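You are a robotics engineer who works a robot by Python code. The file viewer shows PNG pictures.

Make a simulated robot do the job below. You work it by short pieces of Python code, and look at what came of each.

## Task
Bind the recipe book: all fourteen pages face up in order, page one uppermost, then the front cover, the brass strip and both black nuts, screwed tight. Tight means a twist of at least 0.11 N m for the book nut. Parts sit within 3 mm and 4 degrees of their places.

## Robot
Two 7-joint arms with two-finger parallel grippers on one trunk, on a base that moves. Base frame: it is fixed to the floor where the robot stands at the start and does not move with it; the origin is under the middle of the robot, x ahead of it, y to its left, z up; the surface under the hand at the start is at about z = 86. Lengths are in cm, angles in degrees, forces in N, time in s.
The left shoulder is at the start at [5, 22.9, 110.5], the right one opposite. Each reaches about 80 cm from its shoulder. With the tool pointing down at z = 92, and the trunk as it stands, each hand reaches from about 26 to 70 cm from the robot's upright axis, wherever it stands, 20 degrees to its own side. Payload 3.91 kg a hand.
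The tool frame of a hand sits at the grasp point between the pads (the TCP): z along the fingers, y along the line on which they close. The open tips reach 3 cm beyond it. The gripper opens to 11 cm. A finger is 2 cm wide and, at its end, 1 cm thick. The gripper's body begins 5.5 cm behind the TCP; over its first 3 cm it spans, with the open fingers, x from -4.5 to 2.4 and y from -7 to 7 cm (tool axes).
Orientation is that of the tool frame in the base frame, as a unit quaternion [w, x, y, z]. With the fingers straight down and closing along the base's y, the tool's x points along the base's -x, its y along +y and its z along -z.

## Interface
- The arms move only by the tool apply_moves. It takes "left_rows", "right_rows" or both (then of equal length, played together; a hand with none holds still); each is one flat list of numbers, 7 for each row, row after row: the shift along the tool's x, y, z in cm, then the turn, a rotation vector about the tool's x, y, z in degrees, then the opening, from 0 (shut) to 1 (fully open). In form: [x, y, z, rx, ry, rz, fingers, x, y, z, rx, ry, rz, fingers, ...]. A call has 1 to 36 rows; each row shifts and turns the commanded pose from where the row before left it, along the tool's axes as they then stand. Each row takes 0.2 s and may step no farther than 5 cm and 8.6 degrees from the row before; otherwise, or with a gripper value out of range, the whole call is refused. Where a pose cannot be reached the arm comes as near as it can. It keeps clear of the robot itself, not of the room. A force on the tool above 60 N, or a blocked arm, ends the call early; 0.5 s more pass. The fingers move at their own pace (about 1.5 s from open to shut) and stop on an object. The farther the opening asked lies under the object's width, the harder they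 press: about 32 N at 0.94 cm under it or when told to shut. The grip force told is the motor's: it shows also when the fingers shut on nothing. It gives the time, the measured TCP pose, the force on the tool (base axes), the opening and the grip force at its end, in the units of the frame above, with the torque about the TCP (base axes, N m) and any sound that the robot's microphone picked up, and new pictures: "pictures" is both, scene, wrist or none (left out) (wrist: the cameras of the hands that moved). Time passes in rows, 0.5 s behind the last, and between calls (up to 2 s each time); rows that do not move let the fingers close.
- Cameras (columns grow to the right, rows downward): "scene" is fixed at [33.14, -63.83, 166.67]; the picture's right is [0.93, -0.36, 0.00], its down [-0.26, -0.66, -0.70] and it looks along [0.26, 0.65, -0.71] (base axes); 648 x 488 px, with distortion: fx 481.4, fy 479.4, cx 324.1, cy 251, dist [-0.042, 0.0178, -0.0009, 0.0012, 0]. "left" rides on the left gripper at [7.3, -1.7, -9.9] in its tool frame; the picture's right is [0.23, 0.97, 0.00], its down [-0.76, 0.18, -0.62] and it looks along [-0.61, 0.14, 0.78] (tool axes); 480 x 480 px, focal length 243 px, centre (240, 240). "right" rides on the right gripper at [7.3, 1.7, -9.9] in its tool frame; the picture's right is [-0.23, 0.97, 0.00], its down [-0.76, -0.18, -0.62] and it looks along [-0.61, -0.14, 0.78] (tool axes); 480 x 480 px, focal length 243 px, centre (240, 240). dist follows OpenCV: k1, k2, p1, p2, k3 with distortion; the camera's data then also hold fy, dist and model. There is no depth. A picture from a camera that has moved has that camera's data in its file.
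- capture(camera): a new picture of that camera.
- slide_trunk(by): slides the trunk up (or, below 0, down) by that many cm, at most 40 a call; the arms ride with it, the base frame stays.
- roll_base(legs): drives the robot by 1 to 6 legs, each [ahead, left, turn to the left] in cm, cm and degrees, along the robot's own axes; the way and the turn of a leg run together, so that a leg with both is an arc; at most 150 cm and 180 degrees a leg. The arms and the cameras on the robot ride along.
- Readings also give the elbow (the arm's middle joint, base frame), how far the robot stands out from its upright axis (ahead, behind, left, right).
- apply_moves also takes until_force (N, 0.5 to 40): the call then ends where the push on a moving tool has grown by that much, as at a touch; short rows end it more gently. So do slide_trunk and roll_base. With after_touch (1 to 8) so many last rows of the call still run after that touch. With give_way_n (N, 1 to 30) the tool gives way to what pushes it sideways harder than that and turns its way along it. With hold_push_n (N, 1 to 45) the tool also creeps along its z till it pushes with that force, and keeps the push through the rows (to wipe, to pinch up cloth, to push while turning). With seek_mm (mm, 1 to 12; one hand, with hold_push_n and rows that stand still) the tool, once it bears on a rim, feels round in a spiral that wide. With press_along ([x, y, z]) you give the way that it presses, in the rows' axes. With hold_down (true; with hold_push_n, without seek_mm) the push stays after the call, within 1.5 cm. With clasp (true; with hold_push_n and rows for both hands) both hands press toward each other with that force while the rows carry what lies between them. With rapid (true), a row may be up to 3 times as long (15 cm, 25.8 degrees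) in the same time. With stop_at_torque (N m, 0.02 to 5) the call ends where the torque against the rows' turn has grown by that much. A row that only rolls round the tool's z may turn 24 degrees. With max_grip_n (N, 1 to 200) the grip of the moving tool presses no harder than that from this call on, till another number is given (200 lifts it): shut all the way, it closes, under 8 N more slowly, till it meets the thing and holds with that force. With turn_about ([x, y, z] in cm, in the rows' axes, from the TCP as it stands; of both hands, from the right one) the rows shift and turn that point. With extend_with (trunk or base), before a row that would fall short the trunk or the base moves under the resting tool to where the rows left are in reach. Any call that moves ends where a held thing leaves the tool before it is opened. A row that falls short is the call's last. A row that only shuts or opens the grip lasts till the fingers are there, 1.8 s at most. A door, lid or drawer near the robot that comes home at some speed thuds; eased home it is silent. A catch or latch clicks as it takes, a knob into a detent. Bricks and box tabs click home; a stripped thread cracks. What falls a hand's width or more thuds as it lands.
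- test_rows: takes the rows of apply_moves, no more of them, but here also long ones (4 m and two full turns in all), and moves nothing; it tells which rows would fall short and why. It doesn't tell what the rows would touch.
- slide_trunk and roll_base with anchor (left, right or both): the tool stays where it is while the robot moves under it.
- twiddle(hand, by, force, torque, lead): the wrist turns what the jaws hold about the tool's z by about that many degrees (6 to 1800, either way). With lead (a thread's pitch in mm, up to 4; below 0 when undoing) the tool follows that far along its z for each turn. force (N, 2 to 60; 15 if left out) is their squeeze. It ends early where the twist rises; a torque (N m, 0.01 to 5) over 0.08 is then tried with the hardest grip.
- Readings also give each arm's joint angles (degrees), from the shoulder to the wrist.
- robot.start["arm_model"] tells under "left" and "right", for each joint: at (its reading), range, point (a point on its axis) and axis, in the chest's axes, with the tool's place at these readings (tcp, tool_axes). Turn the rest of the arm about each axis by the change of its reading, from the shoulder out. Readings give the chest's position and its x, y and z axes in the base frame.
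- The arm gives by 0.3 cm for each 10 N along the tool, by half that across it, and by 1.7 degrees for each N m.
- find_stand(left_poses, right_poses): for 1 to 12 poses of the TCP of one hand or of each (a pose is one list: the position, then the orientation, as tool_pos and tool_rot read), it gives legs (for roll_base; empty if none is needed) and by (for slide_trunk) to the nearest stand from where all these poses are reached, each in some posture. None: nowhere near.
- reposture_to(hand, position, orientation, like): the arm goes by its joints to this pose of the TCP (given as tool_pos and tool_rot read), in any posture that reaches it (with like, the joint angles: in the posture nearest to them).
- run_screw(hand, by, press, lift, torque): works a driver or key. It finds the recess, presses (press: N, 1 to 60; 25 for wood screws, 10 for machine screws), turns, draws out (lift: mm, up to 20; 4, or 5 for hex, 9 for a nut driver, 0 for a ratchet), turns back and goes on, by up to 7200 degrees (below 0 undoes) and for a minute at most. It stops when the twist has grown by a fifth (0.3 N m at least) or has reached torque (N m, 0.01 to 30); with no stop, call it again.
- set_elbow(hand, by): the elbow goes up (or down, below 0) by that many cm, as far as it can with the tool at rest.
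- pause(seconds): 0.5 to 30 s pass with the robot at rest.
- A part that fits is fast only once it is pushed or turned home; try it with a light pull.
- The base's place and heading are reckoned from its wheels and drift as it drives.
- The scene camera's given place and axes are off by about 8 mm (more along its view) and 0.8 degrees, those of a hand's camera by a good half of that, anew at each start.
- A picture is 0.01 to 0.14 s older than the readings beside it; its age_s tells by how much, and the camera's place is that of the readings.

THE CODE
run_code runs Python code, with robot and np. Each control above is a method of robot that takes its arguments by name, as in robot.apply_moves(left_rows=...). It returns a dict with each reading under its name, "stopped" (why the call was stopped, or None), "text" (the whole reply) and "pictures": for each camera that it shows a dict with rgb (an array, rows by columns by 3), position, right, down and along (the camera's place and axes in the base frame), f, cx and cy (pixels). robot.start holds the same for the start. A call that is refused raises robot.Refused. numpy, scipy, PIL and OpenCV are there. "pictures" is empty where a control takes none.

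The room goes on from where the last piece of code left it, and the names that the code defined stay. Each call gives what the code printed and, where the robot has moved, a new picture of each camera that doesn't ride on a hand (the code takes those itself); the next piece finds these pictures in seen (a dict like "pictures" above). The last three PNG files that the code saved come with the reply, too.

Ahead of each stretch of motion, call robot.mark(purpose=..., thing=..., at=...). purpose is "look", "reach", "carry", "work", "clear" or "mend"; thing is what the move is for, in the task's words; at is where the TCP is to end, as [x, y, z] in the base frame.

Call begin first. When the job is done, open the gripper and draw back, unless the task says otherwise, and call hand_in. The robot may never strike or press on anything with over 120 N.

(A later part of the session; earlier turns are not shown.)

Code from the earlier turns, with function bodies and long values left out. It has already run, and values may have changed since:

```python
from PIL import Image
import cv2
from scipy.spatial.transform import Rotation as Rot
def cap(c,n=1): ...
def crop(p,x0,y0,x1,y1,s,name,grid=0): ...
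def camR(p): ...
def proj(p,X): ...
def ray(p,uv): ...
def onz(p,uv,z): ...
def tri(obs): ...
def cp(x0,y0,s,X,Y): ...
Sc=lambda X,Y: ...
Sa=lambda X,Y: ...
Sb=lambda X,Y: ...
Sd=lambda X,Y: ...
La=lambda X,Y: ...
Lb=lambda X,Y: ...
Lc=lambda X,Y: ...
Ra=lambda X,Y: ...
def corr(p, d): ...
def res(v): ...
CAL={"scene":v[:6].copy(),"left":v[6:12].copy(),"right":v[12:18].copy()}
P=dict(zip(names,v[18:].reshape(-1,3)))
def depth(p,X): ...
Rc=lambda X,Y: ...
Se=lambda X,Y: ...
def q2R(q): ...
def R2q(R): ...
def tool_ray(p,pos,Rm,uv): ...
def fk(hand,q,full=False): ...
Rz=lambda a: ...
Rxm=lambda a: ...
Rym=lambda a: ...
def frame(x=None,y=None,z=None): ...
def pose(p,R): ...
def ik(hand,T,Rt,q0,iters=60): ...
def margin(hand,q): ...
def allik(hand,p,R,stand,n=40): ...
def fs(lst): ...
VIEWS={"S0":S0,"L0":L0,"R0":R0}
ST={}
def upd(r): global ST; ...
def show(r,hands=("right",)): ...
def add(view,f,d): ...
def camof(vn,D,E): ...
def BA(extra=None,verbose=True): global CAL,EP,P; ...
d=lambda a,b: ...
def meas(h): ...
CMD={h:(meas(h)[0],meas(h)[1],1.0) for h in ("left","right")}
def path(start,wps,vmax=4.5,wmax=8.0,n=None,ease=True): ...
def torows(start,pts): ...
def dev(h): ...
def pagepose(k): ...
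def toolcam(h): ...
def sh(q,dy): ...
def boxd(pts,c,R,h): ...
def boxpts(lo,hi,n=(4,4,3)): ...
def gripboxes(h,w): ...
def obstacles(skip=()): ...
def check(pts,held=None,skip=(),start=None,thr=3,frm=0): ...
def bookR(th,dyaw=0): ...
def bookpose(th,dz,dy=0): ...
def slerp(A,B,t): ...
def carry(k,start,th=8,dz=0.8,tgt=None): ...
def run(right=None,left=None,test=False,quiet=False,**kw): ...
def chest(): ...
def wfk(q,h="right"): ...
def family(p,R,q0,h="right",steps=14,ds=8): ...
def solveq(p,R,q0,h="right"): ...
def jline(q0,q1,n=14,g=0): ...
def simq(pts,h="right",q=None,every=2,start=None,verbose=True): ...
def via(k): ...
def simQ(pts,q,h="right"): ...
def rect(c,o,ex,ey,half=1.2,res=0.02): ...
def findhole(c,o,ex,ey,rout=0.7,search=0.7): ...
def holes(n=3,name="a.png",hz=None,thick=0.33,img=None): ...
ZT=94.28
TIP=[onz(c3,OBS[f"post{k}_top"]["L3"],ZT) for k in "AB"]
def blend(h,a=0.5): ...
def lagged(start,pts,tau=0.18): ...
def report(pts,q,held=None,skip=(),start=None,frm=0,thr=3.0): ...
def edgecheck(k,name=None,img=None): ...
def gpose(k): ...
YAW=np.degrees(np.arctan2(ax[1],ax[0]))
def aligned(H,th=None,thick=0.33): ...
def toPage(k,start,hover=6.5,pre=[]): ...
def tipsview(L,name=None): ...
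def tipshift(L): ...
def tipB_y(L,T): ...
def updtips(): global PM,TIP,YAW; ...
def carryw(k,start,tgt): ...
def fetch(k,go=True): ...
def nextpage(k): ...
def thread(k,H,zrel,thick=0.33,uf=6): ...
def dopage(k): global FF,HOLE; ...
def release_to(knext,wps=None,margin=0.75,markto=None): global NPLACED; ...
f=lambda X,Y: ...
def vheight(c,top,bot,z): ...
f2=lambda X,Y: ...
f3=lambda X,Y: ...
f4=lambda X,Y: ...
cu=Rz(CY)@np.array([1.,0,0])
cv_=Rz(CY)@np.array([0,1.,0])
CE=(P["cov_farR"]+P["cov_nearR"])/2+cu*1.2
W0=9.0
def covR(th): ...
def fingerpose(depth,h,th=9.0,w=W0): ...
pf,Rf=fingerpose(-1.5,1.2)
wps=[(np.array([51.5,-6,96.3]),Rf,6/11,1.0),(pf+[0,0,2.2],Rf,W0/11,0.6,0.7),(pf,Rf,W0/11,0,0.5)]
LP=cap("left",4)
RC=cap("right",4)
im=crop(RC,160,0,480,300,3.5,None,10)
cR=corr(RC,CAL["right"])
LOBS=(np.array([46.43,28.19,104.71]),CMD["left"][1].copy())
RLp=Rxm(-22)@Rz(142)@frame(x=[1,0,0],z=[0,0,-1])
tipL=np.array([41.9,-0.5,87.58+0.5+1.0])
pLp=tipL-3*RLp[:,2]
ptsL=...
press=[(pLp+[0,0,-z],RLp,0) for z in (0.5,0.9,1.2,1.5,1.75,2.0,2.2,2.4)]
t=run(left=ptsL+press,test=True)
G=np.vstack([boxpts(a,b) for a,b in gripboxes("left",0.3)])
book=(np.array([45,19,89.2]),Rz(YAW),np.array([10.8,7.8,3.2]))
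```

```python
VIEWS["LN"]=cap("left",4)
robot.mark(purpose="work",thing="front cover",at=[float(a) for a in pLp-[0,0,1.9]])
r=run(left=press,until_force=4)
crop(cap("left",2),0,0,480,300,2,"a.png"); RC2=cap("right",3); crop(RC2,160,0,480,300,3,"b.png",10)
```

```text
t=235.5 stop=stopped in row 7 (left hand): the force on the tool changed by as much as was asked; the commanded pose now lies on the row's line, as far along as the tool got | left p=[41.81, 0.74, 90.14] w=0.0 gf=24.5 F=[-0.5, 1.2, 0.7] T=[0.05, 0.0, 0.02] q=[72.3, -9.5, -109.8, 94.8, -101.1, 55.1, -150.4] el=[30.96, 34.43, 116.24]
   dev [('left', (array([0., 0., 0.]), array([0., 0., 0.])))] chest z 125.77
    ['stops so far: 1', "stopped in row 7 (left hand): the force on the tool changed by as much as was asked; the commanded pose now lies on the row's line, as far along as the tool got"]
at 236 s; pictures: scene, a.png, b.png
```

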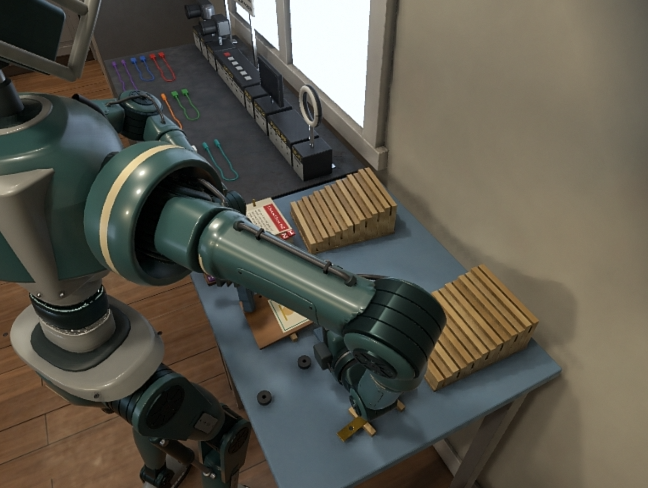

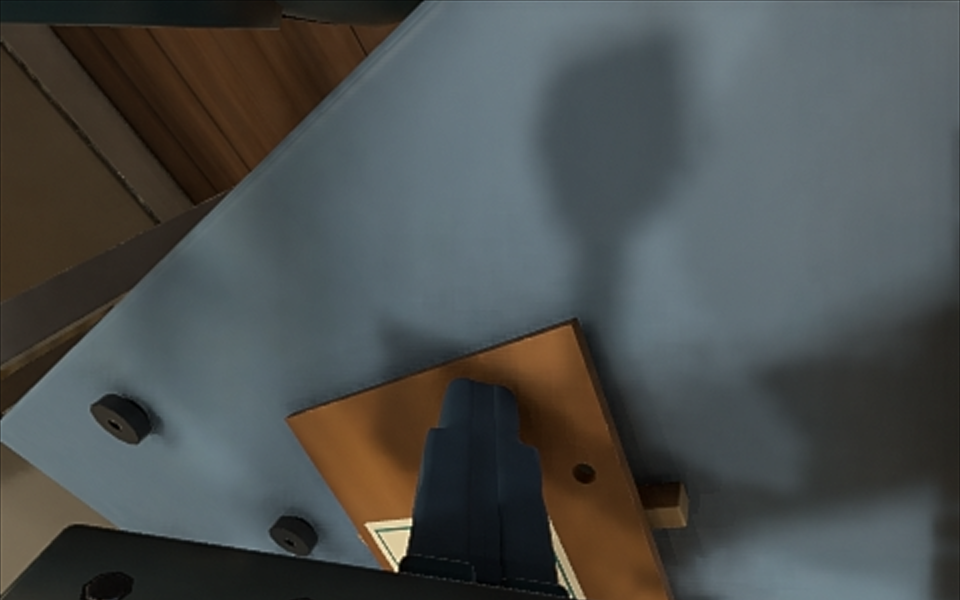

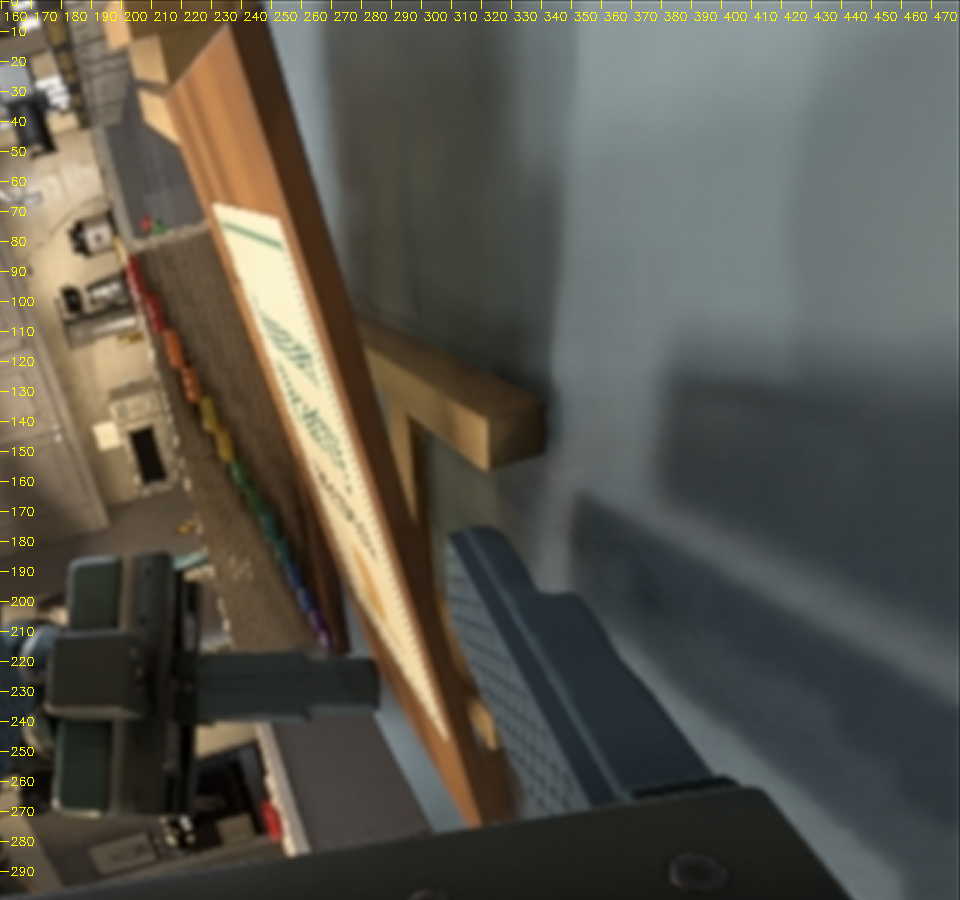

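```python
cR=corr(RC2,CAL["right"]); f=lambda X,Y:cp(160,0,3,X,Y)
def onplane(c,uv,o,n): d=ray(c,uv); return c["position"]+d*((o-c["position"])@n)/(d@n)
for a in [(261,3),(358,320),(415,505),(440,590)]:
    X=onplane(cR,f(*a),CE,cv_); print(round((X-CE)@cu,2),round(X[2],2))
for a in [(488,418),(490,470),(545,400),(545,452)]:
    X=onplane(cR,f(*a),CE-cv_*1.05,cv_); print("batten",round((X-CE)@cu,2),round(X[2],2))
p,R=meas("right"); print("finger tip",[(round((p+R@np.array(v)-CE)@cu,2),round((p+R@np.array(v)-CE)@cv_,2),round((p+R@np.array(v))[2],2)) for v in ([1,4.5,3],[1,5.5,3],[-1,4.5,3])], (proj(cR,[p+R@np.array(v) for v in ([1,4.5,3],[1,5.5,3],[1,6,0])])-[160,0]+.5)*3)
```

```text
9.17 89.74
4.89 88.89
1.23 88.15
-0.91 87.74
batten 2.95 87.02
batten 1.98 86.99
batten 2.98 85.96
batten 2.03 85.93
finger tip [(np.float64(1.0), np.float64(-1.41), np.float64(88.22)), (np.float64(1.0), np.float64(-1.57), np.float64(87.23)), (np.float64(-1.0), np.float64(-1.41), np.float64(88.21))] [[437.76 543.3 ]
 [490.82 532.28]
 [573.73 605.05]]
at 236 s; pictures: none, as the robot has not moved
```

```python
CE2=CE+cu*0.45; CEold=CE; CE=CE2; ZTAB=85.96
pa_,Rf=fingerpose(-1.0,0.25); pb_,_=fingerpose(2.6,0.22)
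pts=path(CMD["right"],[(pa_,Rf,W0/11,0.15,0.15),(pb_,Rf,W0/11,0,0.18)])
print(len(pts))
robot.mark(purpose="reach",thing="front cover",at=[float(a) for a in pb_])
r=run(pts,until_force=3.5)
crop(cap("right",3),160,0,480,300,3,"b.png",10)
```

```text
8
t=238.0 stop=None | right p=[53.16, -8.48, 92.21] w=9.03 gf=0.0 F=[0.7, -0.2, 0.2] T=[-0.02, 0.0, -0.01] q=[47.6, 88.7, -122.3, 105.7, 36.4, 58.9, -87.4] el=[52.79, -37.23, 123.21]
   dev [('right', (array([-0.07,  0.15,  0.13]), array([-0.  , -0.15,  0.08])))] chest z 125.78
    ['stops so far: 1']
at 238 s; pictures: scene, b.png
```

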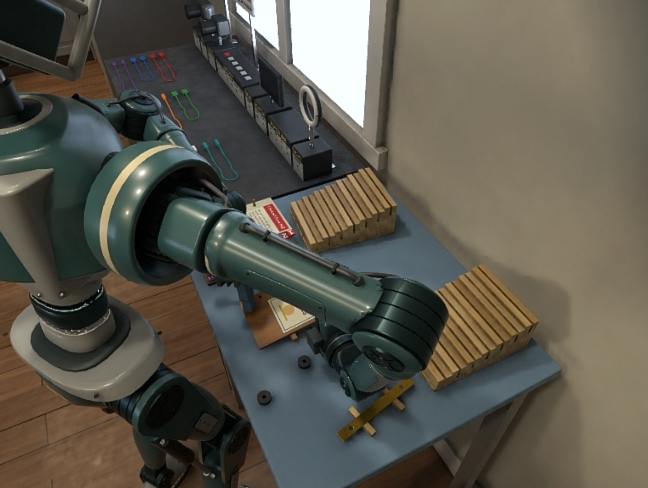

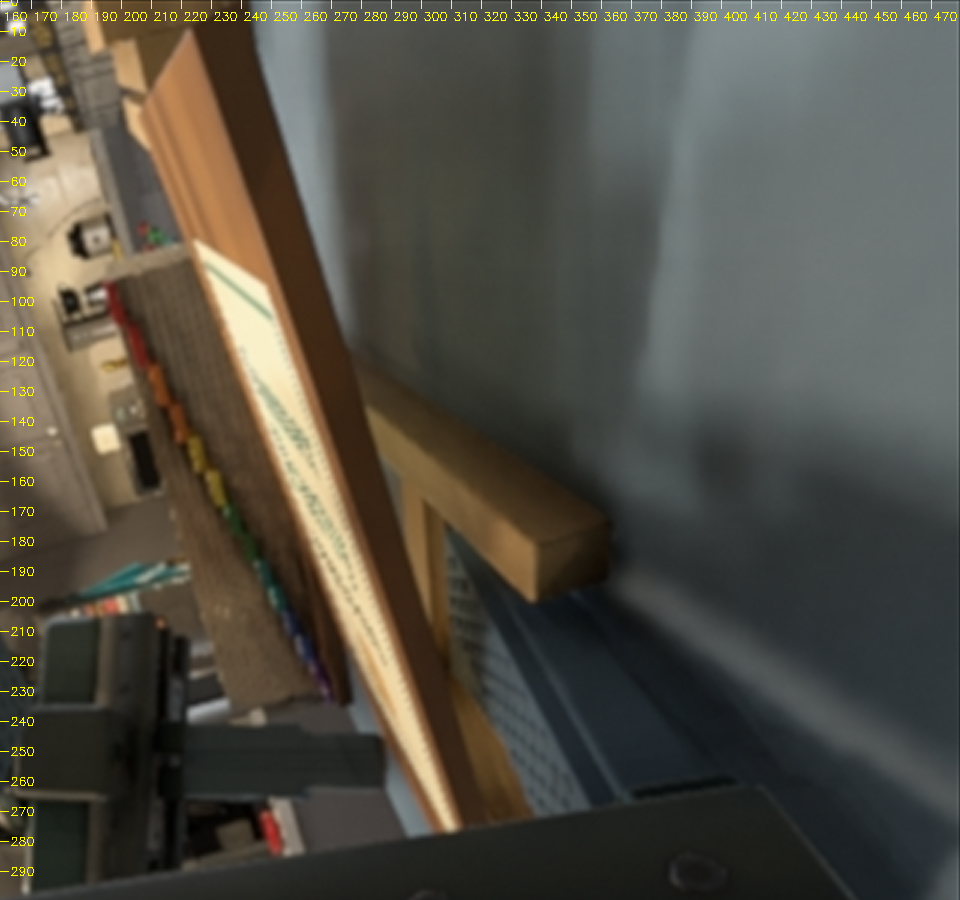

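```python
CMD["left"]=(np.array([pLp[0],pLp[1],meas("left")[0][2]]),RLp,0.0)
ptsL=path(CMD["left"],[(CMD["left"][0]+[0,0,1.2],RLp,0,0.2,0.1),(pLp+[0,0,3],RLp,0.05,0.5,0.6),(np.array([43.5,7,102.5]),slerp(LOBS[1],RLp,0.8),0.4,2),(LOBS[0],LOBS[1],1.0,0)])
robot.mark(purpose="clear",thing="front cover",at=[float(a) for a in LOBS[0]])
r=run(left=ptsL)
RC3=cap("right",3); crop(RC3,160,0,480,300,3,"b.png",10)
L=cap("left",3); tipsview(L,"a.png");
```

```text
t=241.1 stop=None | left p=[46.56, 28.33, 104.58] w=11.01 gf=0.1 F=[0.1, -0.3, -1.0] T=[0.0, -0.01, -0.01] q=[95.6, 17.1, -100.2, 98.0, -85.7, 81.0, -132.9] el=[23.25, 46.67, 128.22]
   dev [('left', (array([ 0.13,  0.14, -0.13]), array([-0.24,  0.22, -0.23])))] chest z 125.78
    ['stops so far: 1']
  tip A shift x,y -0.011 -0.003
at 241 s; pictures: scene, b.png, a.png
```

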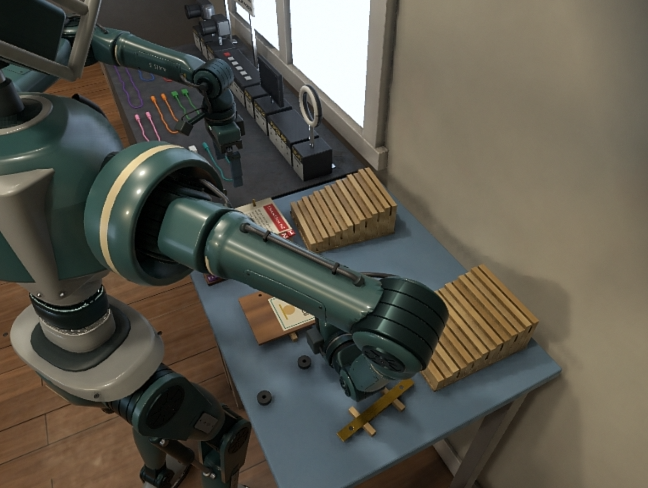

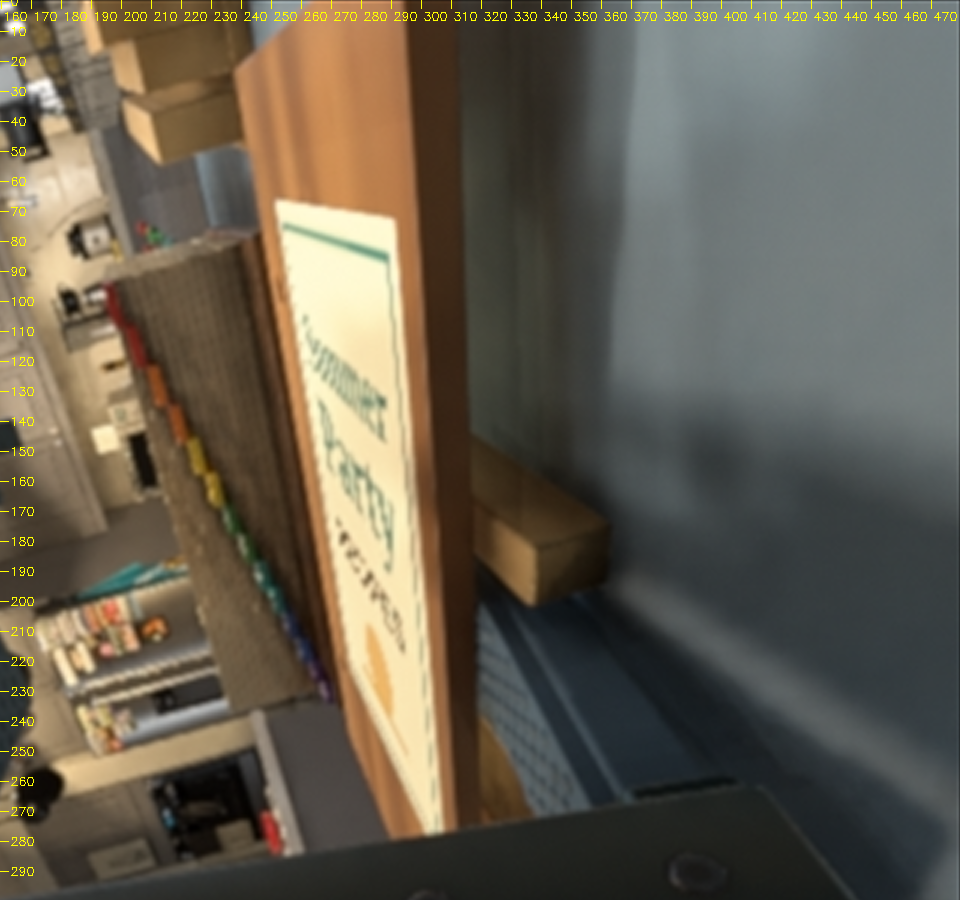

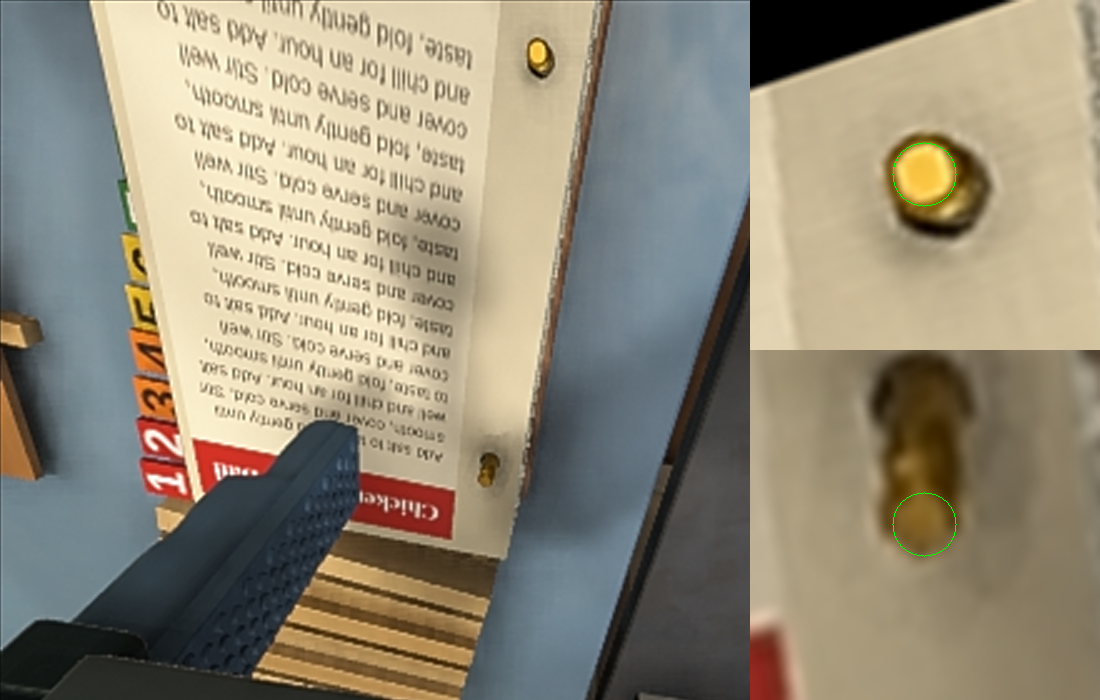

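```python
piv=CE+cv_*12.8; piv[2]=86.98
def scoop(al,th,w,zt=0.25):
    R=covR(th); c=piv-cv_*12.8*np.cos(np.radians(al))+np.array([0,0,12.8*np.sin(np.radians(al))]); return c-R@np.array([0,w/2,zt]),R
p0,R0c,_=CMD["right"]
a0=min(np.arange(1,6,0.05),key=lambda a:abs(scoop(a,9,9)[0][2]-p0[2])); off=p0-scoop(a0,9,9)[0]; print(a0,off)
pts=[]
for t in np.linspace(0,1,11)[1:]:
    w=9+(0.9-9)*t; al=a0+(19-a0)*t; th=9+(18.5-9)*max(0,(t-0.15)/0.85)
    p,R=scoop(al,th,w); pts.append((p+off,R,w/11))
pts+=[pts[-1],(pts[-1][0],pts[-1][1],0.0)]
print(np.array([p for p,R,g in pts]).round(2))
robot.mark(purpose="reach",thing="front cover",at=[float(a) for a in pts[-1][0]])
r=run(pts)
crop(cap("right",3),100,0,420,300,3,"b.png",10)
```

```text
2.7500000000000018 [ 0.01 -0.13  0.  ]
[[53.23 -8.67 92.04]
 [53.23 -8.66 92.  ]
 [53.23 -8.62 91.96]
 [53.22 -8.59 91.91]
 [53.22 -8.56 91.87]
 [53.22 -8.53 91.82]
 [53.22 -8.52 91.78]
 [53.22 -8.5  91.74]
 [53.22 -8.5  91.7 ]
 [53.22 -8.49 91.66]
 [53.22 -8.49 91.66]
 [53.22 -8.49 91.66]]
t=244.1 stop=None | right p=[53.29, -8.21, 91.59] w=0.54 gf=31.3 F=[0.5, 0.0, -0.3] T=[-0.05, 0.0, -0.03] q=[49.0, 93.2, -119.5, 111.1, 32.0, 45.5, -82.8] el=[51.2, -38.15, 125.0]
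   dev [('right', (array([ 0.07,  0.28, -0.07]), array([ 0.18, -0.12,  0.13])))] chest z 125.78
    ['stops so far: 1']
at 244 s; pictures: scene, b.png
```

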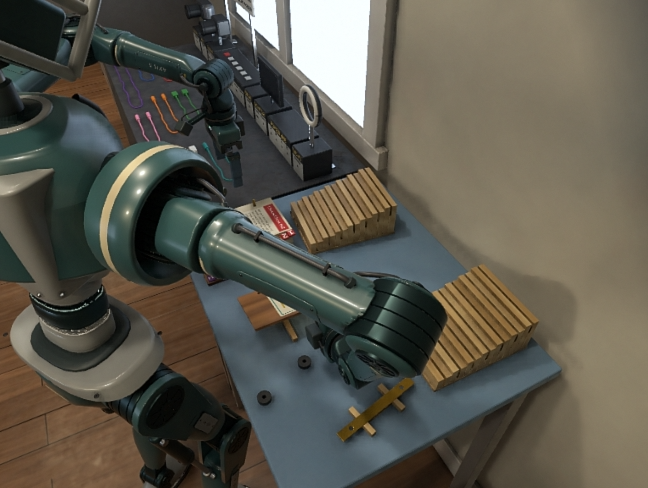

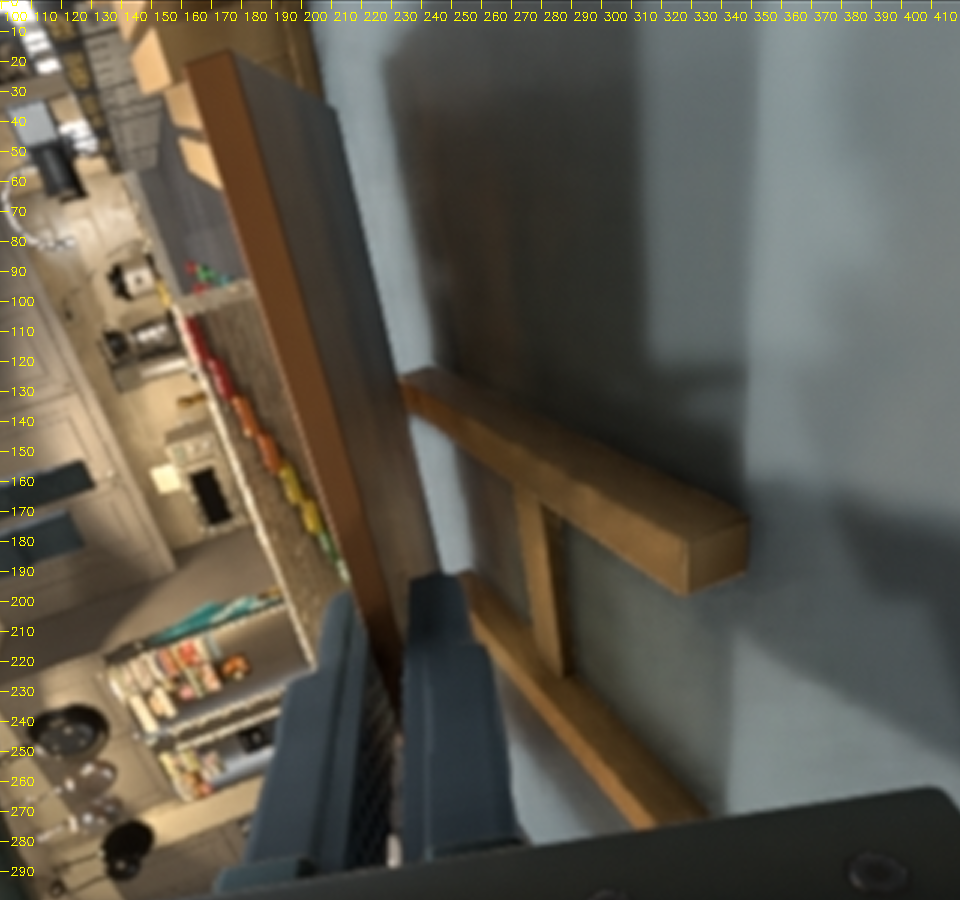

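```python
updtips()
HOLE=np.array([-1.72,0,11.8]); pb,Rb=bookpose(7,1.25)
blend("right",0.5); p0,R0c,_=CMD["right"]
pts=path(CMD["right"],[(p0+[0,0,2],R0c,0,0.3,0.4),(p0+[-1,1,7.2],Rb,0,1.0,0.7),(pb+[0,0,1.2],Rb,0,0.6,0.7),(pb,Rb,0,0,0.35)])
CP=boxpts((-12.3,-0.3,0.2),(8.8,0.3,13.1),(9,2,7))
print(len(pts),min(boxd(p+CP@R.T,*book).min() for p,R,g in lagged(CMD["right"],pts))); COVER_ON_TABLE=False
report(pts,ST["right_joint angles"],CP,frm=1)
robot.mark(purpose="carry",thing="front cover",at=[float(a) for a in pb])
r=run(pts)
LC=cap("left",4); crop(LC,0,0,300,280,3,"a.png"); RC4=cap("right",3); crop(RC4,120,0,360,260,3.5,"b.png",10)
```

```text
tip shift [-0.01 -0.01] -0.026
13 2.7145258712305234
13 {('grip', 'table'): (2.9, 1), ('held', 'table'): (2.5, 1)}
    [  49.   66. -120.  111.   28.   29. -123.] [  54.   99. -108.  127.   80.   51.  -78.] [1. 5. 3. 2. 9. 5. 8.] J6min 29.0 0.01
t=247.1 stop=None | right p=[47.31, 13.5, 97.12] w=0.53 gf=31.6 F=[0.5, 0.0, -1.1] T=[-0.08, -0.07, 0.0] q=[49.7, 66.0, -107.4, 124.1, 79.6, 29.4, -123.9] el=[58.24, -28.5, 115.85]
   dev [('right', (array([0.01, 0.06, 0.15]), array([ 0.18, -0.05, -0.12])))] chest z 125.74
    ['stops so far: 1']
at 247 s; pictures: scene, a.png, b.png
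```

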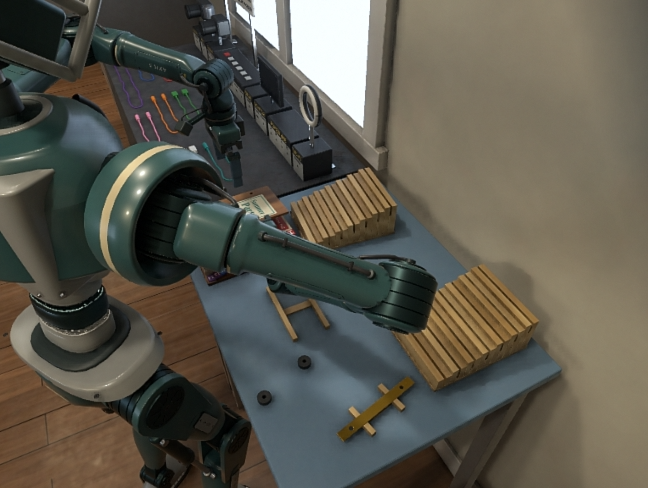

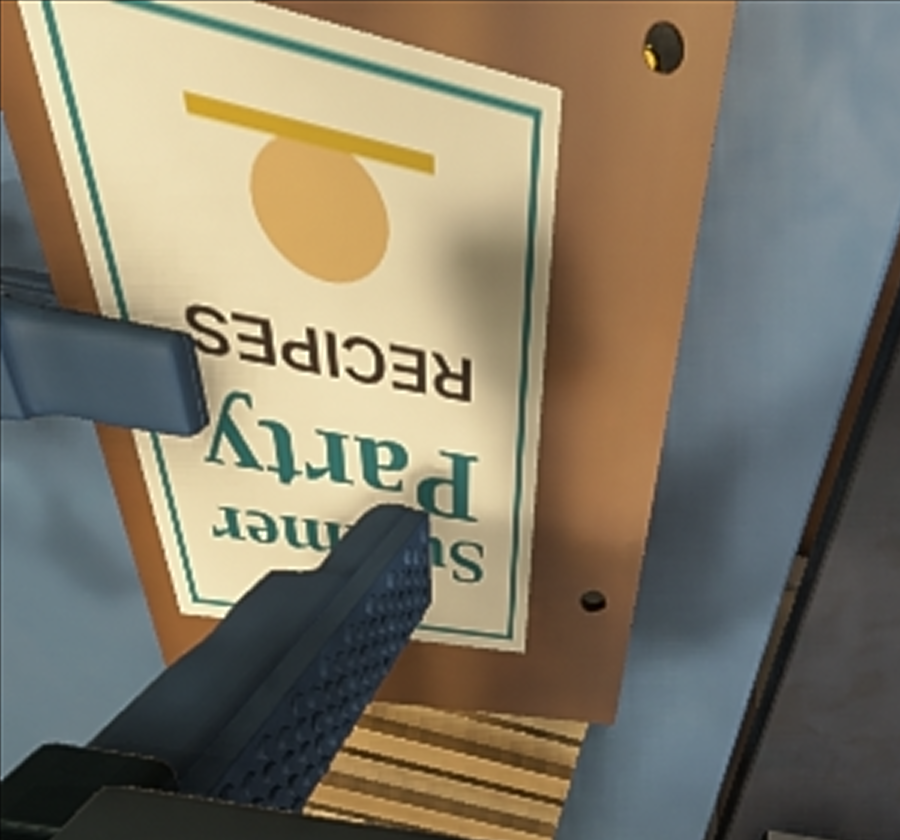

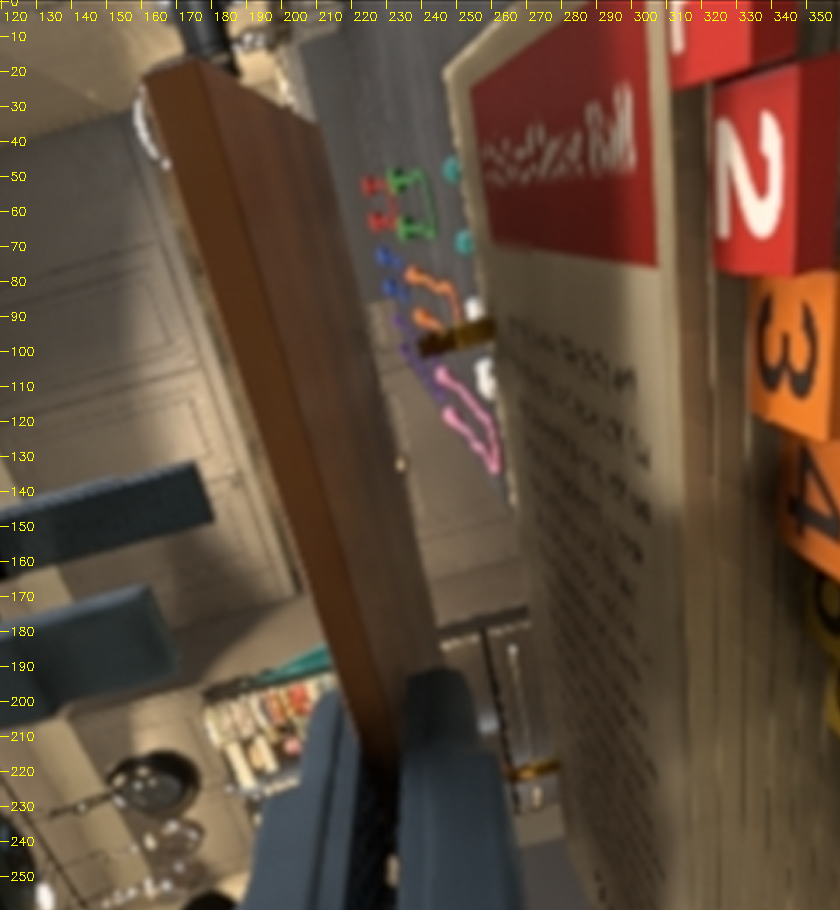

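```python
def holes2(img,x0,hz,thick,name="b.png",chan=0):
    c=corr(img,CAL["left"]); c["chan"]=chan; p,R=meas("right"); out=[]; ims=[]
    for s in (-1,1):
        o=p+R@np.array([x0+6*s,-thick/2,hz]); X,rad,e,m=findhole(c,o,R[:,0],R[:,2]); out.append(X)
        im=cv2.resize(rect(c,X,R[:,2],R[:,0]),None,fx=3,fy=3); cv2.circle(im,(181,181),int(rad*150),(0,255,0),1); ims.append(im)
        print("  hole",s,"tool",R.T@(X-p),"world",X,"dia",round(2*rad,3),"err",round(e,3),m)
    if name: Image.fromarray(np.hstack(ims)).save(name)
    print("  spacing",round(np.linalg.norm(out[1]-out[0]),3)); return out
H=holes2(LC,-1.72,11.8,0.6); print(TIP); p1,R1,hz,err=aligned(H,thick=0.6)
cR=corr(RC4,CAL["right"]); p,R=meas("right")
print([((proj(cR,X)[0]-[120,0]+.5)*3.5).round() for X in [TIP[1],TIP[1]-[0,0,1],TIP[1]-[0,0,2],TIP[0],p+R@np.array([8.8,0.3,13.1]),p+R@np.array([4,0.3,13.1]),p+R@np.array([0,0.3,13.1]),p+R@np.array([8.8,0.3,0.25]),p+R@np.array([8.8,-0.3,0.25])]])
```

```text
hole -1 tool [-8.02 -0.3  12.17] world [38.15 24.77 95.96] dia 0.709 err 0.024 36
  hole 1 tool [ 3.97 -0.3  12.24] world [50.07 26.01 95.97] dia 0.701 err 0.008 36
  spacing 11.989
[array([38.43, 24.31, 94.28]), array([50.41, 25.53, 94.28])]
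  correction [ 0.3  -0.44] yaw -0.12 roll 0.07 tilt 6.82 hole mid z 95.67
[array([417., 357.]), array([459., 345.]), array([501., 333.]), array([504., 783.]), array([314., 121.]), array([374., 373.]), array([412., 534.]), array([173.,  52.]), array([112.,  72.])]
at 247 s; pictures: b.png
```

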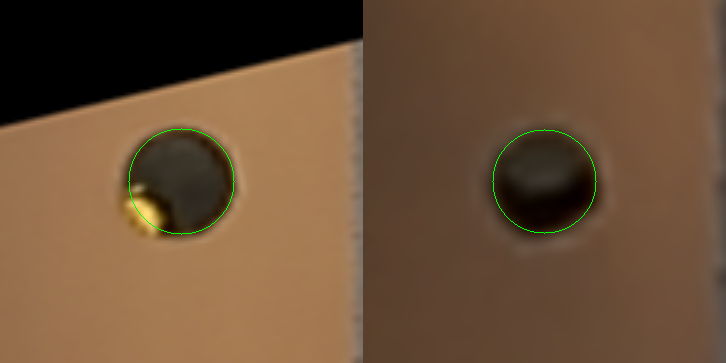

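```python
HOLE=np.array([-2.02,0,12.2])
p1,R1,hz,err=aligned(H,th=5.5,thick=0.6); dz=ZT+0.45+0.3-hz
r=run([((CMD["right"][0]+3*p1)/4+[0,0,dz*0.4],slerp(CMD["right"][1],R1,.75),0),(p1+[0,0,dz],R1,0),(p1+[0,0,dz],R1,0)])
H=holes2(cap("left",3),-2.02,12.2,0.6,chan=2 if False else 0); p1,R1,hz,err=aligned(H,thick=0.6)
if err<0.22:
    pts=[(p1+[0,0,-0.08],R1,0)]+[(p1+[0,0,z],R1,0) for z in np.linspace(-0.08,93.15-hz,6)[1:]]
    r=run(pts,until_force=6)
    if r["stopped"]: CMD["right"]=(np.array([p1[0],p1[1],meas("right")[0][2]]),R1,0.0)
    p,R=meas("right"); print("  hole mid now",p+R@HOLE)
tipsview(cap("left",3),"a.png"); crop(cap("right",3),120,0,360,260,3.5,"c.png",10);
```

```text
correction [ 0.3  -0.44] yaw -0.12 roll 0.07 tilt 6.82 hole mid z 95.67
t=247.9 stop=None | right p=[47.57, 13.06, 96.19] w=0.53 gf=32.4 F=[0.7, -0.1, -0.9] T=[-0.06, -0.03, -0.01] q=[49.2, 65.6, -108.5, 121.7, 74.9, 31.9, -119.8] el=[58.08, -28.38, 115.85]
   dev [('right', (array([-0.01,  0.1 ,  0.14]), array([-0.24, -0.14, -0.  ])))] chest z 125.74
    ['stops so far: 1']
  hole -1 tool [-7.98 -0.3  12.18] world [38.44 24.37 95.21] dia 0.713 err 0.01 36
  hole 1 tool [ 4.02 -0.3  12.28] world [50.37 25.64 95.23] dia 0.712 err 0.02 36
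  spacing 11.994
  correction [ 0.01 -0.06] yaw -0.25 roll 0.12 tilt 5.93 hole mid z 94.92
t=249.8 stop=None | right p=[47.45, 12.93, 94.22] w=0.53 gf=32.2 F=[-0.4, 0.9, 0.7] T=[-0.09, 0.0, -0.04] q=[47.4, 63.5, -109.1, 118.2, 72.9, 34.1, -118.6] el=[58.03, -27.76, 114.84]
   dev [('right', (array([-0.08,  0.04, -0.06]), array([-0.24, -0.06,  0.16])))] chest z 125.73
    ['stops so far: 1']
  hole mid now [44.27 24.81 92.96]
  tip A shift x,y -0.002 -0.0
at 250 s; pictures: scene, b.png, a.png, c.png
```

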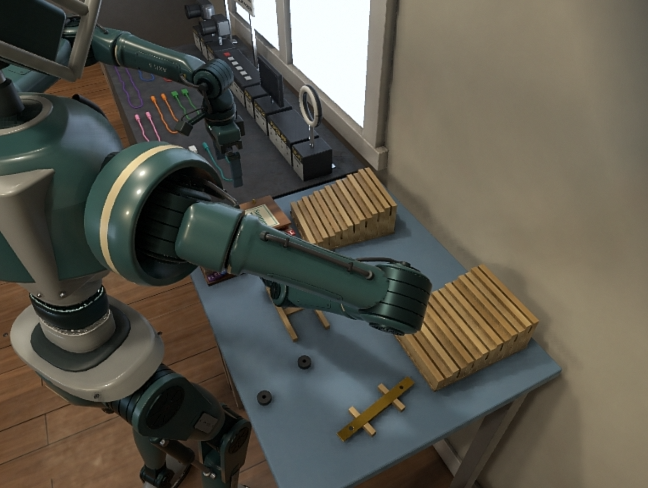

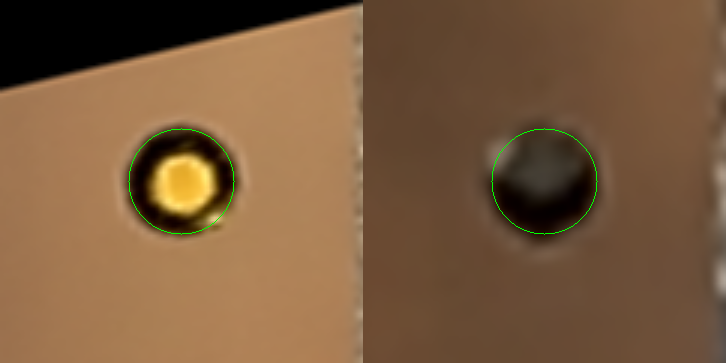

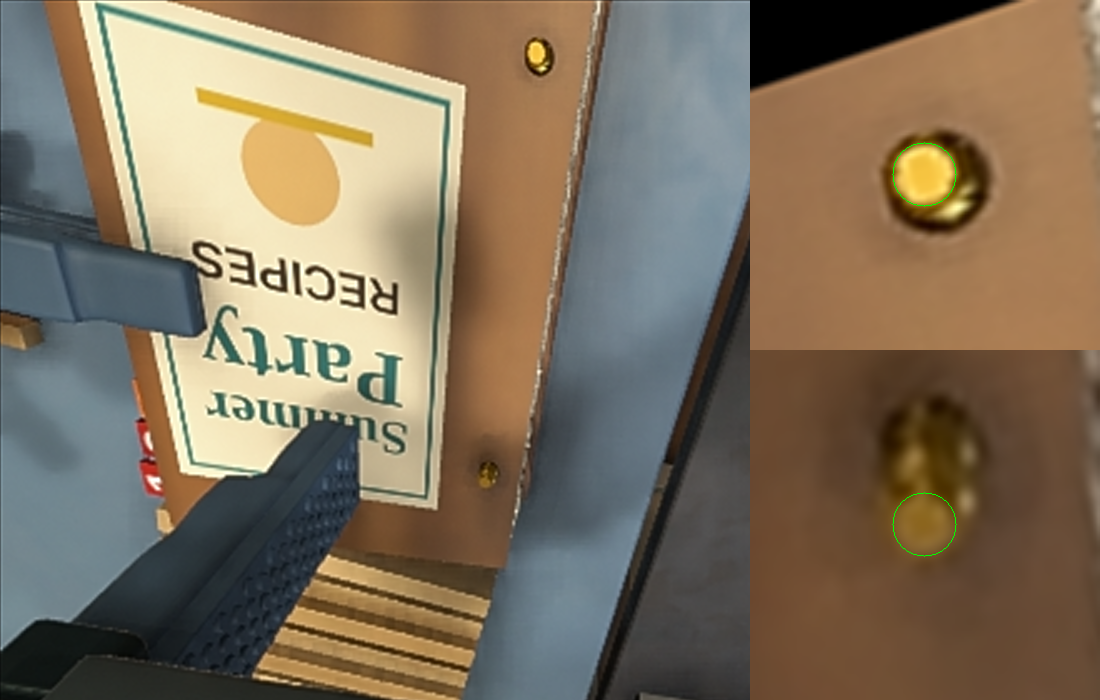

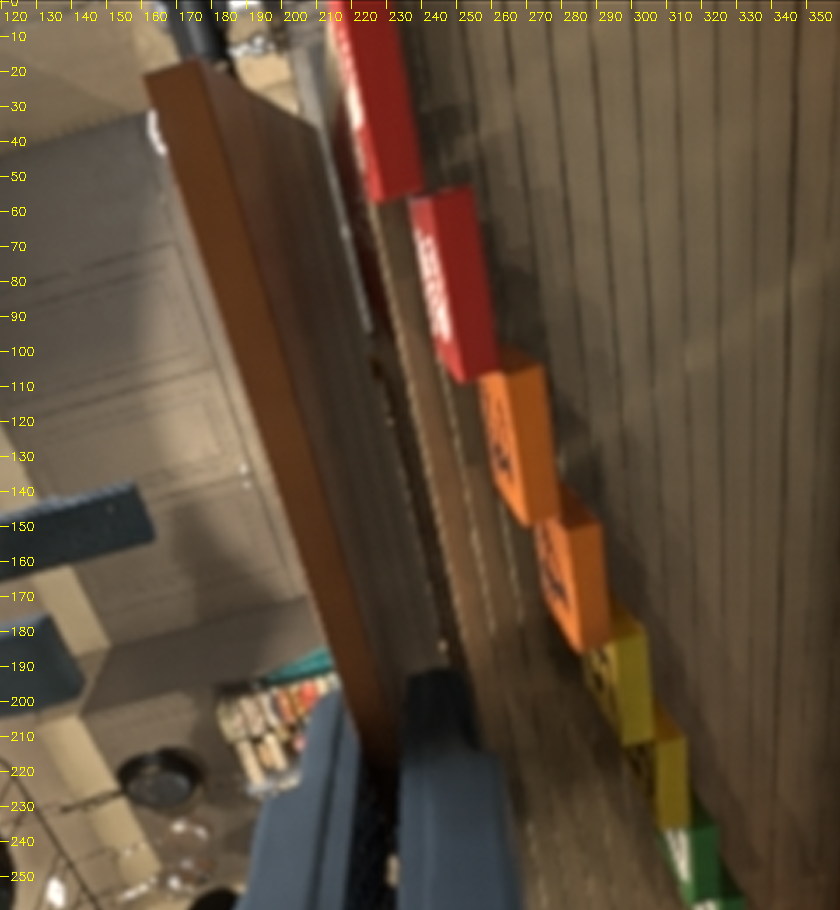

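```python
SA=(P["strip_hA"]+np.array([50.96,-31.47,87.3]))/2; SB=(P["strip_hB"]+np.array([62.44,-27.74,87.3]))/2
SC=(SA+SB)/2; SY=np.degrees(np.arctan2(*(SB-SA)[[1,0]])); print(SC,SY)
RS=Rz(SY)@frame(x=[1,0,0],z=[0,0,-1])
p,R,_=CMD["right"]
o1=[(p+[0,0,0.1],R,0.75/11),(p+[0,0,0.22],R,1.15/11)]
s=o1[-1]; pw=s[0]-R[:,2]*5.5
hov=np.array([SC[0],SC[1],95.0])
ptsR=path(s,[(pw,R,1.15/11,0.4,0.4),(np.array([52.5,-12,100.]),slerp(R,RS,0.2),3/11,2.5),(hov+[0,0,2],RS,3.6/11,0.8),(hov,RS,3.6/11,0,0.6)])
report(ptsR,ST["right_joint angles"],start=s)
vd=np.array([np.cos(np.radians(35))*np.cos(np.radians(-55)),np.cos(np.radians(35))*np.sin(np.radians(-55)),-np.sin(np.radians(35))])
camL=np.array([43,24.8,94])-26*vd
zl=np.array([np.cos(np.radians(21))*np.cos(np.radians(-55)),np.cos(np.radians(21))*np.sin(np.radians(-55)),-np.sin(np.radians(21))])
RL2=frame(x=[0,0,1],z=zl); pL2=camL-RL2@np.array([7.3,-1.7,-9.9]); print(camL,pL2,pL2+3*zl)
fake=dict(VIEWS["L3"]); pl,Rl=np.array([46.42,28.17,104.71]),LOBS[1]
fake["position"]=pL2+RL2@Rl.T@(fake["position"]-pl)
for a in ("right","down","along"): fake[a]=RL2@Rl.T@fake[a]
print(proj(fake,TIP))
print(np.degrees(np.linalg.norm(Rot.from_matrix(CMD["left"][1].T@RL2).as_rotvec())))
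ptsL=path(CMD["left"],[(np.array([38,37,106.]),slerp(CMD["left"][1],RL2,0.45),0.4,4),(pL2,RL2,0.05,0)],n=None); print(len(ptsL),len(ptsR))
simq(ptsL,"left",every=3); run(left=ptsL,test=True)
```

```text
[ 56.63 -29.57  87.36] 17.950505837863822
19 {}
    [ -18.   64. -119.  118.  -30.    3. -119.] [ 55. 134. -64. 128.  73.  40. -22.] [10. 10.  5.  3. 14.  6. 14.] J6min 3.0 0.01
[ 30.78  42.25 108.91] [33.19 35.84 98.55] [34.8  33.55 97.47]
[[264.72 149.35]
 [165.24  86.1 ]]
130.7001087821599
18 19
   0 [  95.   18. -100.   98.  -85.   81. -132.] 0.01 [ 23.  47. 128.]
   3 [  92.   30.  -97.   99.  -73.   80. -126.] 0.0 [ 17.  50. 127.]
   6 [  88.   41.  -94.   98.  -63.   78. -120.] 0.0 [ 12.  52. 125.]
   9 [  82.   50.  -93.   99.  -53.   73. -114.] 0.0 [  6.  53. 123.]
   12 [  74.   58.  -93.  101.  -43.   63. -108.] 0.0 [  2.  53. 121.]
   15 [  65.   65.  -93.  105.  -32.   51. -105.] 0.0 [ -2.  52. 119.]
   17 [  60.   67.  -93.  107.  -27.   45. -105.] 0.0 [ -4.  51. 119.]
   max step 4 min margin [75. 41. 47. 37. 79. 34. 40.] min|J6| 45
18 rows: every row is in reach
at 250 s; pictures: scene
```

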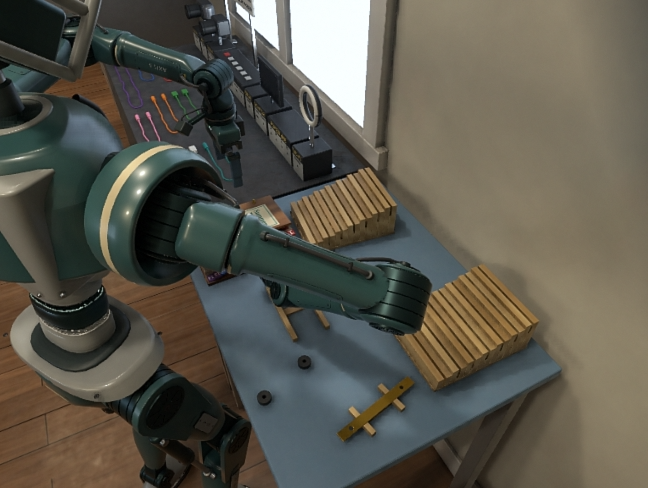

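```python
simq(ptsR,every=2)
stand=(14.5,1.05,38.6,15.3)
for az in (0,180):
    for nm,pp_,yy in (("strip",[56.6,-29.57,90],SY),("place",[44.4,24.9,96.3],YAW)):
        o=allik("right",pp_,Rz(yy+az)@frame(x=[1,0,0],z=[0,0,-1]),stand,40); print(nm,az,len(o))
        last=None
        for m,q,el in o[:10]:
            if last is None or np.abs(q-last).max()>12: print("     ",round(m),q.round(),el.round()); last=q
```

```text
0 [  48.   65. -110.  119.   72.   35. -118.] 0.0 [ 58. -28. 115.]
   2 [  48.   70. -113.  120.   65.   37. -113.] 0.0 [ 57. -31. 117.]
   4 [  52.   83. -117.  124.   51.   36. -100.] 0.0 [ 55. -35. 122.]
   6 [  55.  102. -116.  126.   23.   37.  -74.] 0.0 [ 48. -40. 128.]
   8 [  47.  114. -106.  124.    6.   40.  -57.] 0.0 [ 44. -42. 133.]
   10 [ 37. 121. -96. 124.  -5.  38. -48.] 0.0 [ 43. -41. 137.]
   12 [ 25. 125. -86. 125. -15.  31. -40.] 0.0 [ 44. -39. 141.]
   14 [ 11. 129. -77. 127. -24.  22. -32.] 0.0 [ 46. -35. 144.]
   16 [ -9. 134. -68. 128. -29.  10. -24.] 0.0 [ 50. -30. 145.]
   18 [-18. 132. -64. 127. -30.   3. -22.] 0.0 [ 53. -28. 144.]
   max step 14 min margin [48. 13. 28. 16. 92. 75. 54.] min|J6| 3
strip 0 35
      22 [ -22.  121.  -60.  122.   59.   -5. -113.] [ 55. -31. 139.]
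      22 [  39.  115.  -98.  122.   76.  -33. -147.] [ 45. -41. 134.]
      22 [-28. 123. -57. 122.   8.  -3. -60.] [ 56. -29. 139.]
      22 [  28.  115.  -90.  122. -103.   29.   36.] [ 47. -40. 136.]
      22 [  59.  117. -110.  122. -106.   42.   30.] [ 42. -43. 132.]
      22 [  79.  122. -121.  122. -109.   53.   25.] [ 38. -44. 128.]
      22 [  45.  115. -102.  122. -104.   36.   32.] [ 44. -42. 134.]
      22 [  80.  122. -122.  122. -109.   53.   25.] [ 38. -44. 127.]
      22 [  41.  115.  -99.  122.   76.  -34. -147.] [ 45. -41. 134.]
      22 [  -5.  117.  -69.  122.   75.  -14. -135.] [ 52. -35. 138.]
place 0 10
      35 [  93.   13. -112.  101.  -92.   68.  122.] [ 60.   2. 126.]
      30 [  76.   16.  -94.  101. -105.   85.  119.] [ 60.  -1. 118.]
      25 [ 71.  16. -88. 101.  71. -90. -62.] [ 59.  -1. 116.]
      21 [  66.   16.  -83.  101. -112.   94.  116.] [ 59.  -2. 114.]
      18 [ 108.    4. -129.  101.  -76.   50.  120.] [ 56.   5. 134.]
strip 180 33
      22 [ 65.   4. 114. 122. 123.  86.  69.] [ 57.   0. 112.]
      22 [  41.  115.  -99.  122. -104.   34. -147.] [ 45. -41. 134.]
      22 [  54.  116. -107.  122. -105.   40. -149.] [ 43. -42. 132.]
      22 [  66.  118. -114.  122.   73.  -46.   28.] [ 41. -43. 130.]
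      22 [ -22.  121.  -59.  122. -123.    5. -110.] [ 55. -31. 139.]
      22 [  73.  120. -118.  122.   72.  -49.   27.] [ 39. -44. 129.]
      21 [  62.  118. -112.  122. -106.   44. -151.] [ 41. -43. 131.]
place 180 24
      37 [  84.   15. -102.  101.  -99.   78.  -59.] [ 60.   0. 122.]
      31 [  96.   11. -116.  101.  -89.   64.  -58.] [ 59.   2. 128.]
      29 [  75.   16.  -93.  101. -105.   86.  -61.] [ 60.  -1. 118.]
at 250 s; pictures: none, as the robot has not moved
```

```python
q0=np.array(ST["right_joint angles"])
for vp,vz,vx in [((54,-10,101),(-0.5,0.6,-0.6),(0.85,0.45,-0.2)),((54,-10,101),(-0.5,0.6,-0.6),(0.8,0.55,0.1)),((55,-14,100),(-0.6,0.45,-0.65),(0.75,0.5,-0.2)),((54,-8,102),(-0.4,0.5,-0.75),(0.85,0.5,-0.1)),((53,-4,102),(-0.3,0.45,-0.85),(0.9,0.4,-0.1))]:
    pts=path(s,[(pw,R,1.15/11,0.4,0.4),(np.array(vp,float),frame(x=vx,z=vz),3/11,3),(hov+[0,0,2],RS,3.6/11,0.8),(hov,RS,3.6/11,0,0.6)])
    q=report(pts,q0,start=s); print("      end",q.round(),wfk(q)[2].round(), min(boxd(p_+np.vstack([boxpts(a,b) for a,b in gripboxes("right",11*g_)])@R_.T,*book).min() for p_,R_,g_ in pts[4:]).round(1))
```

```text
18 {}
    [  47.   64. -121.  118.  -97.   29. -119.] [ 68. 126. -91. 128.  73.  59.  25.] [ 9.  8.  7.  2. 29.  8. 31.] J6min 29.0 0.01
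      end [ 49. 124. -96. 127. -97.  44.  25.] [ 40. -42. 136.] 4.9
19 {}
    [  47.   64. -122.  118.  -97.   31. -119.] [ 70. 126. -93. 128.  73.  59.  25.] [ 9.  8.  6.  2. 26.  7. 25.] J6min 31.0 0.0
      end [ 49. 124. -97. 127. -97.  44.  25.] [ 40. -42. 136.] 4.6
19 {}
    [  47.   64. -123.  117.  -98.   31. -119.] [ 70. 126. -95. 127.  73.  68.  24.] [ 9.  8.  6.  3. 27.  9. 28.] J6min 31.0 0.0
      end [  58.  125. -101.  127.  -98.   49.   24.] [ 39. -43. 134.] 4.9
18 {}
    [  47.   64. -120.  118.  -97.   23. -119.] [ 69. 126. -88. 129.  73.  57.  25.] [ 9.  7.  9.  3. 35.  8. 36.] J6min 23.0 0.01
      end [ 51. 124. -97. 127. -97.  45.  25.] [ 40. -42. 135.] 3.9
19 {}
    [  47.   64. -119.  118.  -98.   14. -119.] [ 70. 126. -89. 135.  73.  57.  34.] [ 8.  6. 12.  4. 46. 10. 48.] J6min 14.0 0.01
      end [  57.  124. -101.  127.  -98.   48.   24.] [ 39. -43. 134.] 3.3
at 250 s; pictures: none, as the robot has not moved
```

```python
updtips()
ptsR=path(s,[(pw,R,1.15/11,0.4,0.4),(np.array([54,-10,101.]),frame(x=(0.8,0.55,0.1),z=(-0.5,0.6,-0.6)),3/11,3,0.85),(hov+[0,0,2],RS,3.6/11,0.8,0.85),(hov,RS,3.6/11,0,0.6)])
ptsL=[CMD["left"]]*2+path(CMD["left"],[(np.array([38,37,106.]),slerp(CMD["left"][1],RL2,0.45),0.4,4),(pL2,RL2,0.05,0)],n=len(ptsR)-2)
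bookp=(np.array([45,19,90.2]),Rz(YAW),np.array([10.8,7.8,4.2]))
print(len(ptsR),min(boxd(p_+np.vstack([boxpts(a,b) for a,b in gripboxes("left",11*g_)])@R_.T,*bookp).min() for p_,R_,g_ in ptsL))
robot.mark(purpose="clear",thing="front cover",at=[float(a) for a in pw])
r=run(o1)
robot.mark(purpose="reach",thing="brass strip",at=[float(SC[0]),float(SC[1]),89.7])
r=run(ptsR,ptsL)
VIEWS["LO"]=cap("left",4); VIEWS["RS"]=cap("right",4)
crop(VIEWS["LO"],60,0,400,280,3,"a.png",10); crop(VIEWS["RS"],100,0,400,300,3,"b.png",10)
```

```text
tip shift [-0. -0.] -0.052
21 7.29384575716266
t=250.6 stop=None | right p=[47.52, 12.98, 94.55] w=1.12 gf=0.8 F=[-0.5, 0.1, -0.5] T=[-0.05, 0.0, 0.01] q=[47.6, 64.0, -108.8, 118.8, 73.1, 33.6, -118.6] el=[57.91, -28.55, 114.85]
   dev [('right', (array([-0.01,  0.09,  0.05]), array([-0.24, -0.06,  0.16])))] chest z 125.73
    ['stops so far: 1']
t=255.3 stop=None | right p=[56.7, -29.63, 95.16] w=3.56 gf=0.1 F=[0.4, 0.1, -0.7] T=[-0.01, -0.01, 0.01] q=[47.5, 123.6, -95.5, 126.3, -95.7, 43.0, 24.5] el=[40.44, -42.03, 136.02] | left p=[33.2, 35.92, 98.49] w=0.48 gf=0.1 F=[0.0, 0.7, 0.0] T=[0.01, -0.01, -0.02] q=[59.6, 66.9, -92.3, 106.2, -26.5, 45.2, -105.5] el=[-3.9, 50.93, 118.42]
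   dev [('right', (array([ 0.07, -0.06,  0.16]), array([ 0.21,  0.15, -0.12]))), ('left', (array([ 0.01,  0.08, -0.06]), array([-0.  , -0.32, -0.13])))] chest z 125.89
    ['stops so far: 1']
at 255 s; pictures: scene, a.png, b.png
```

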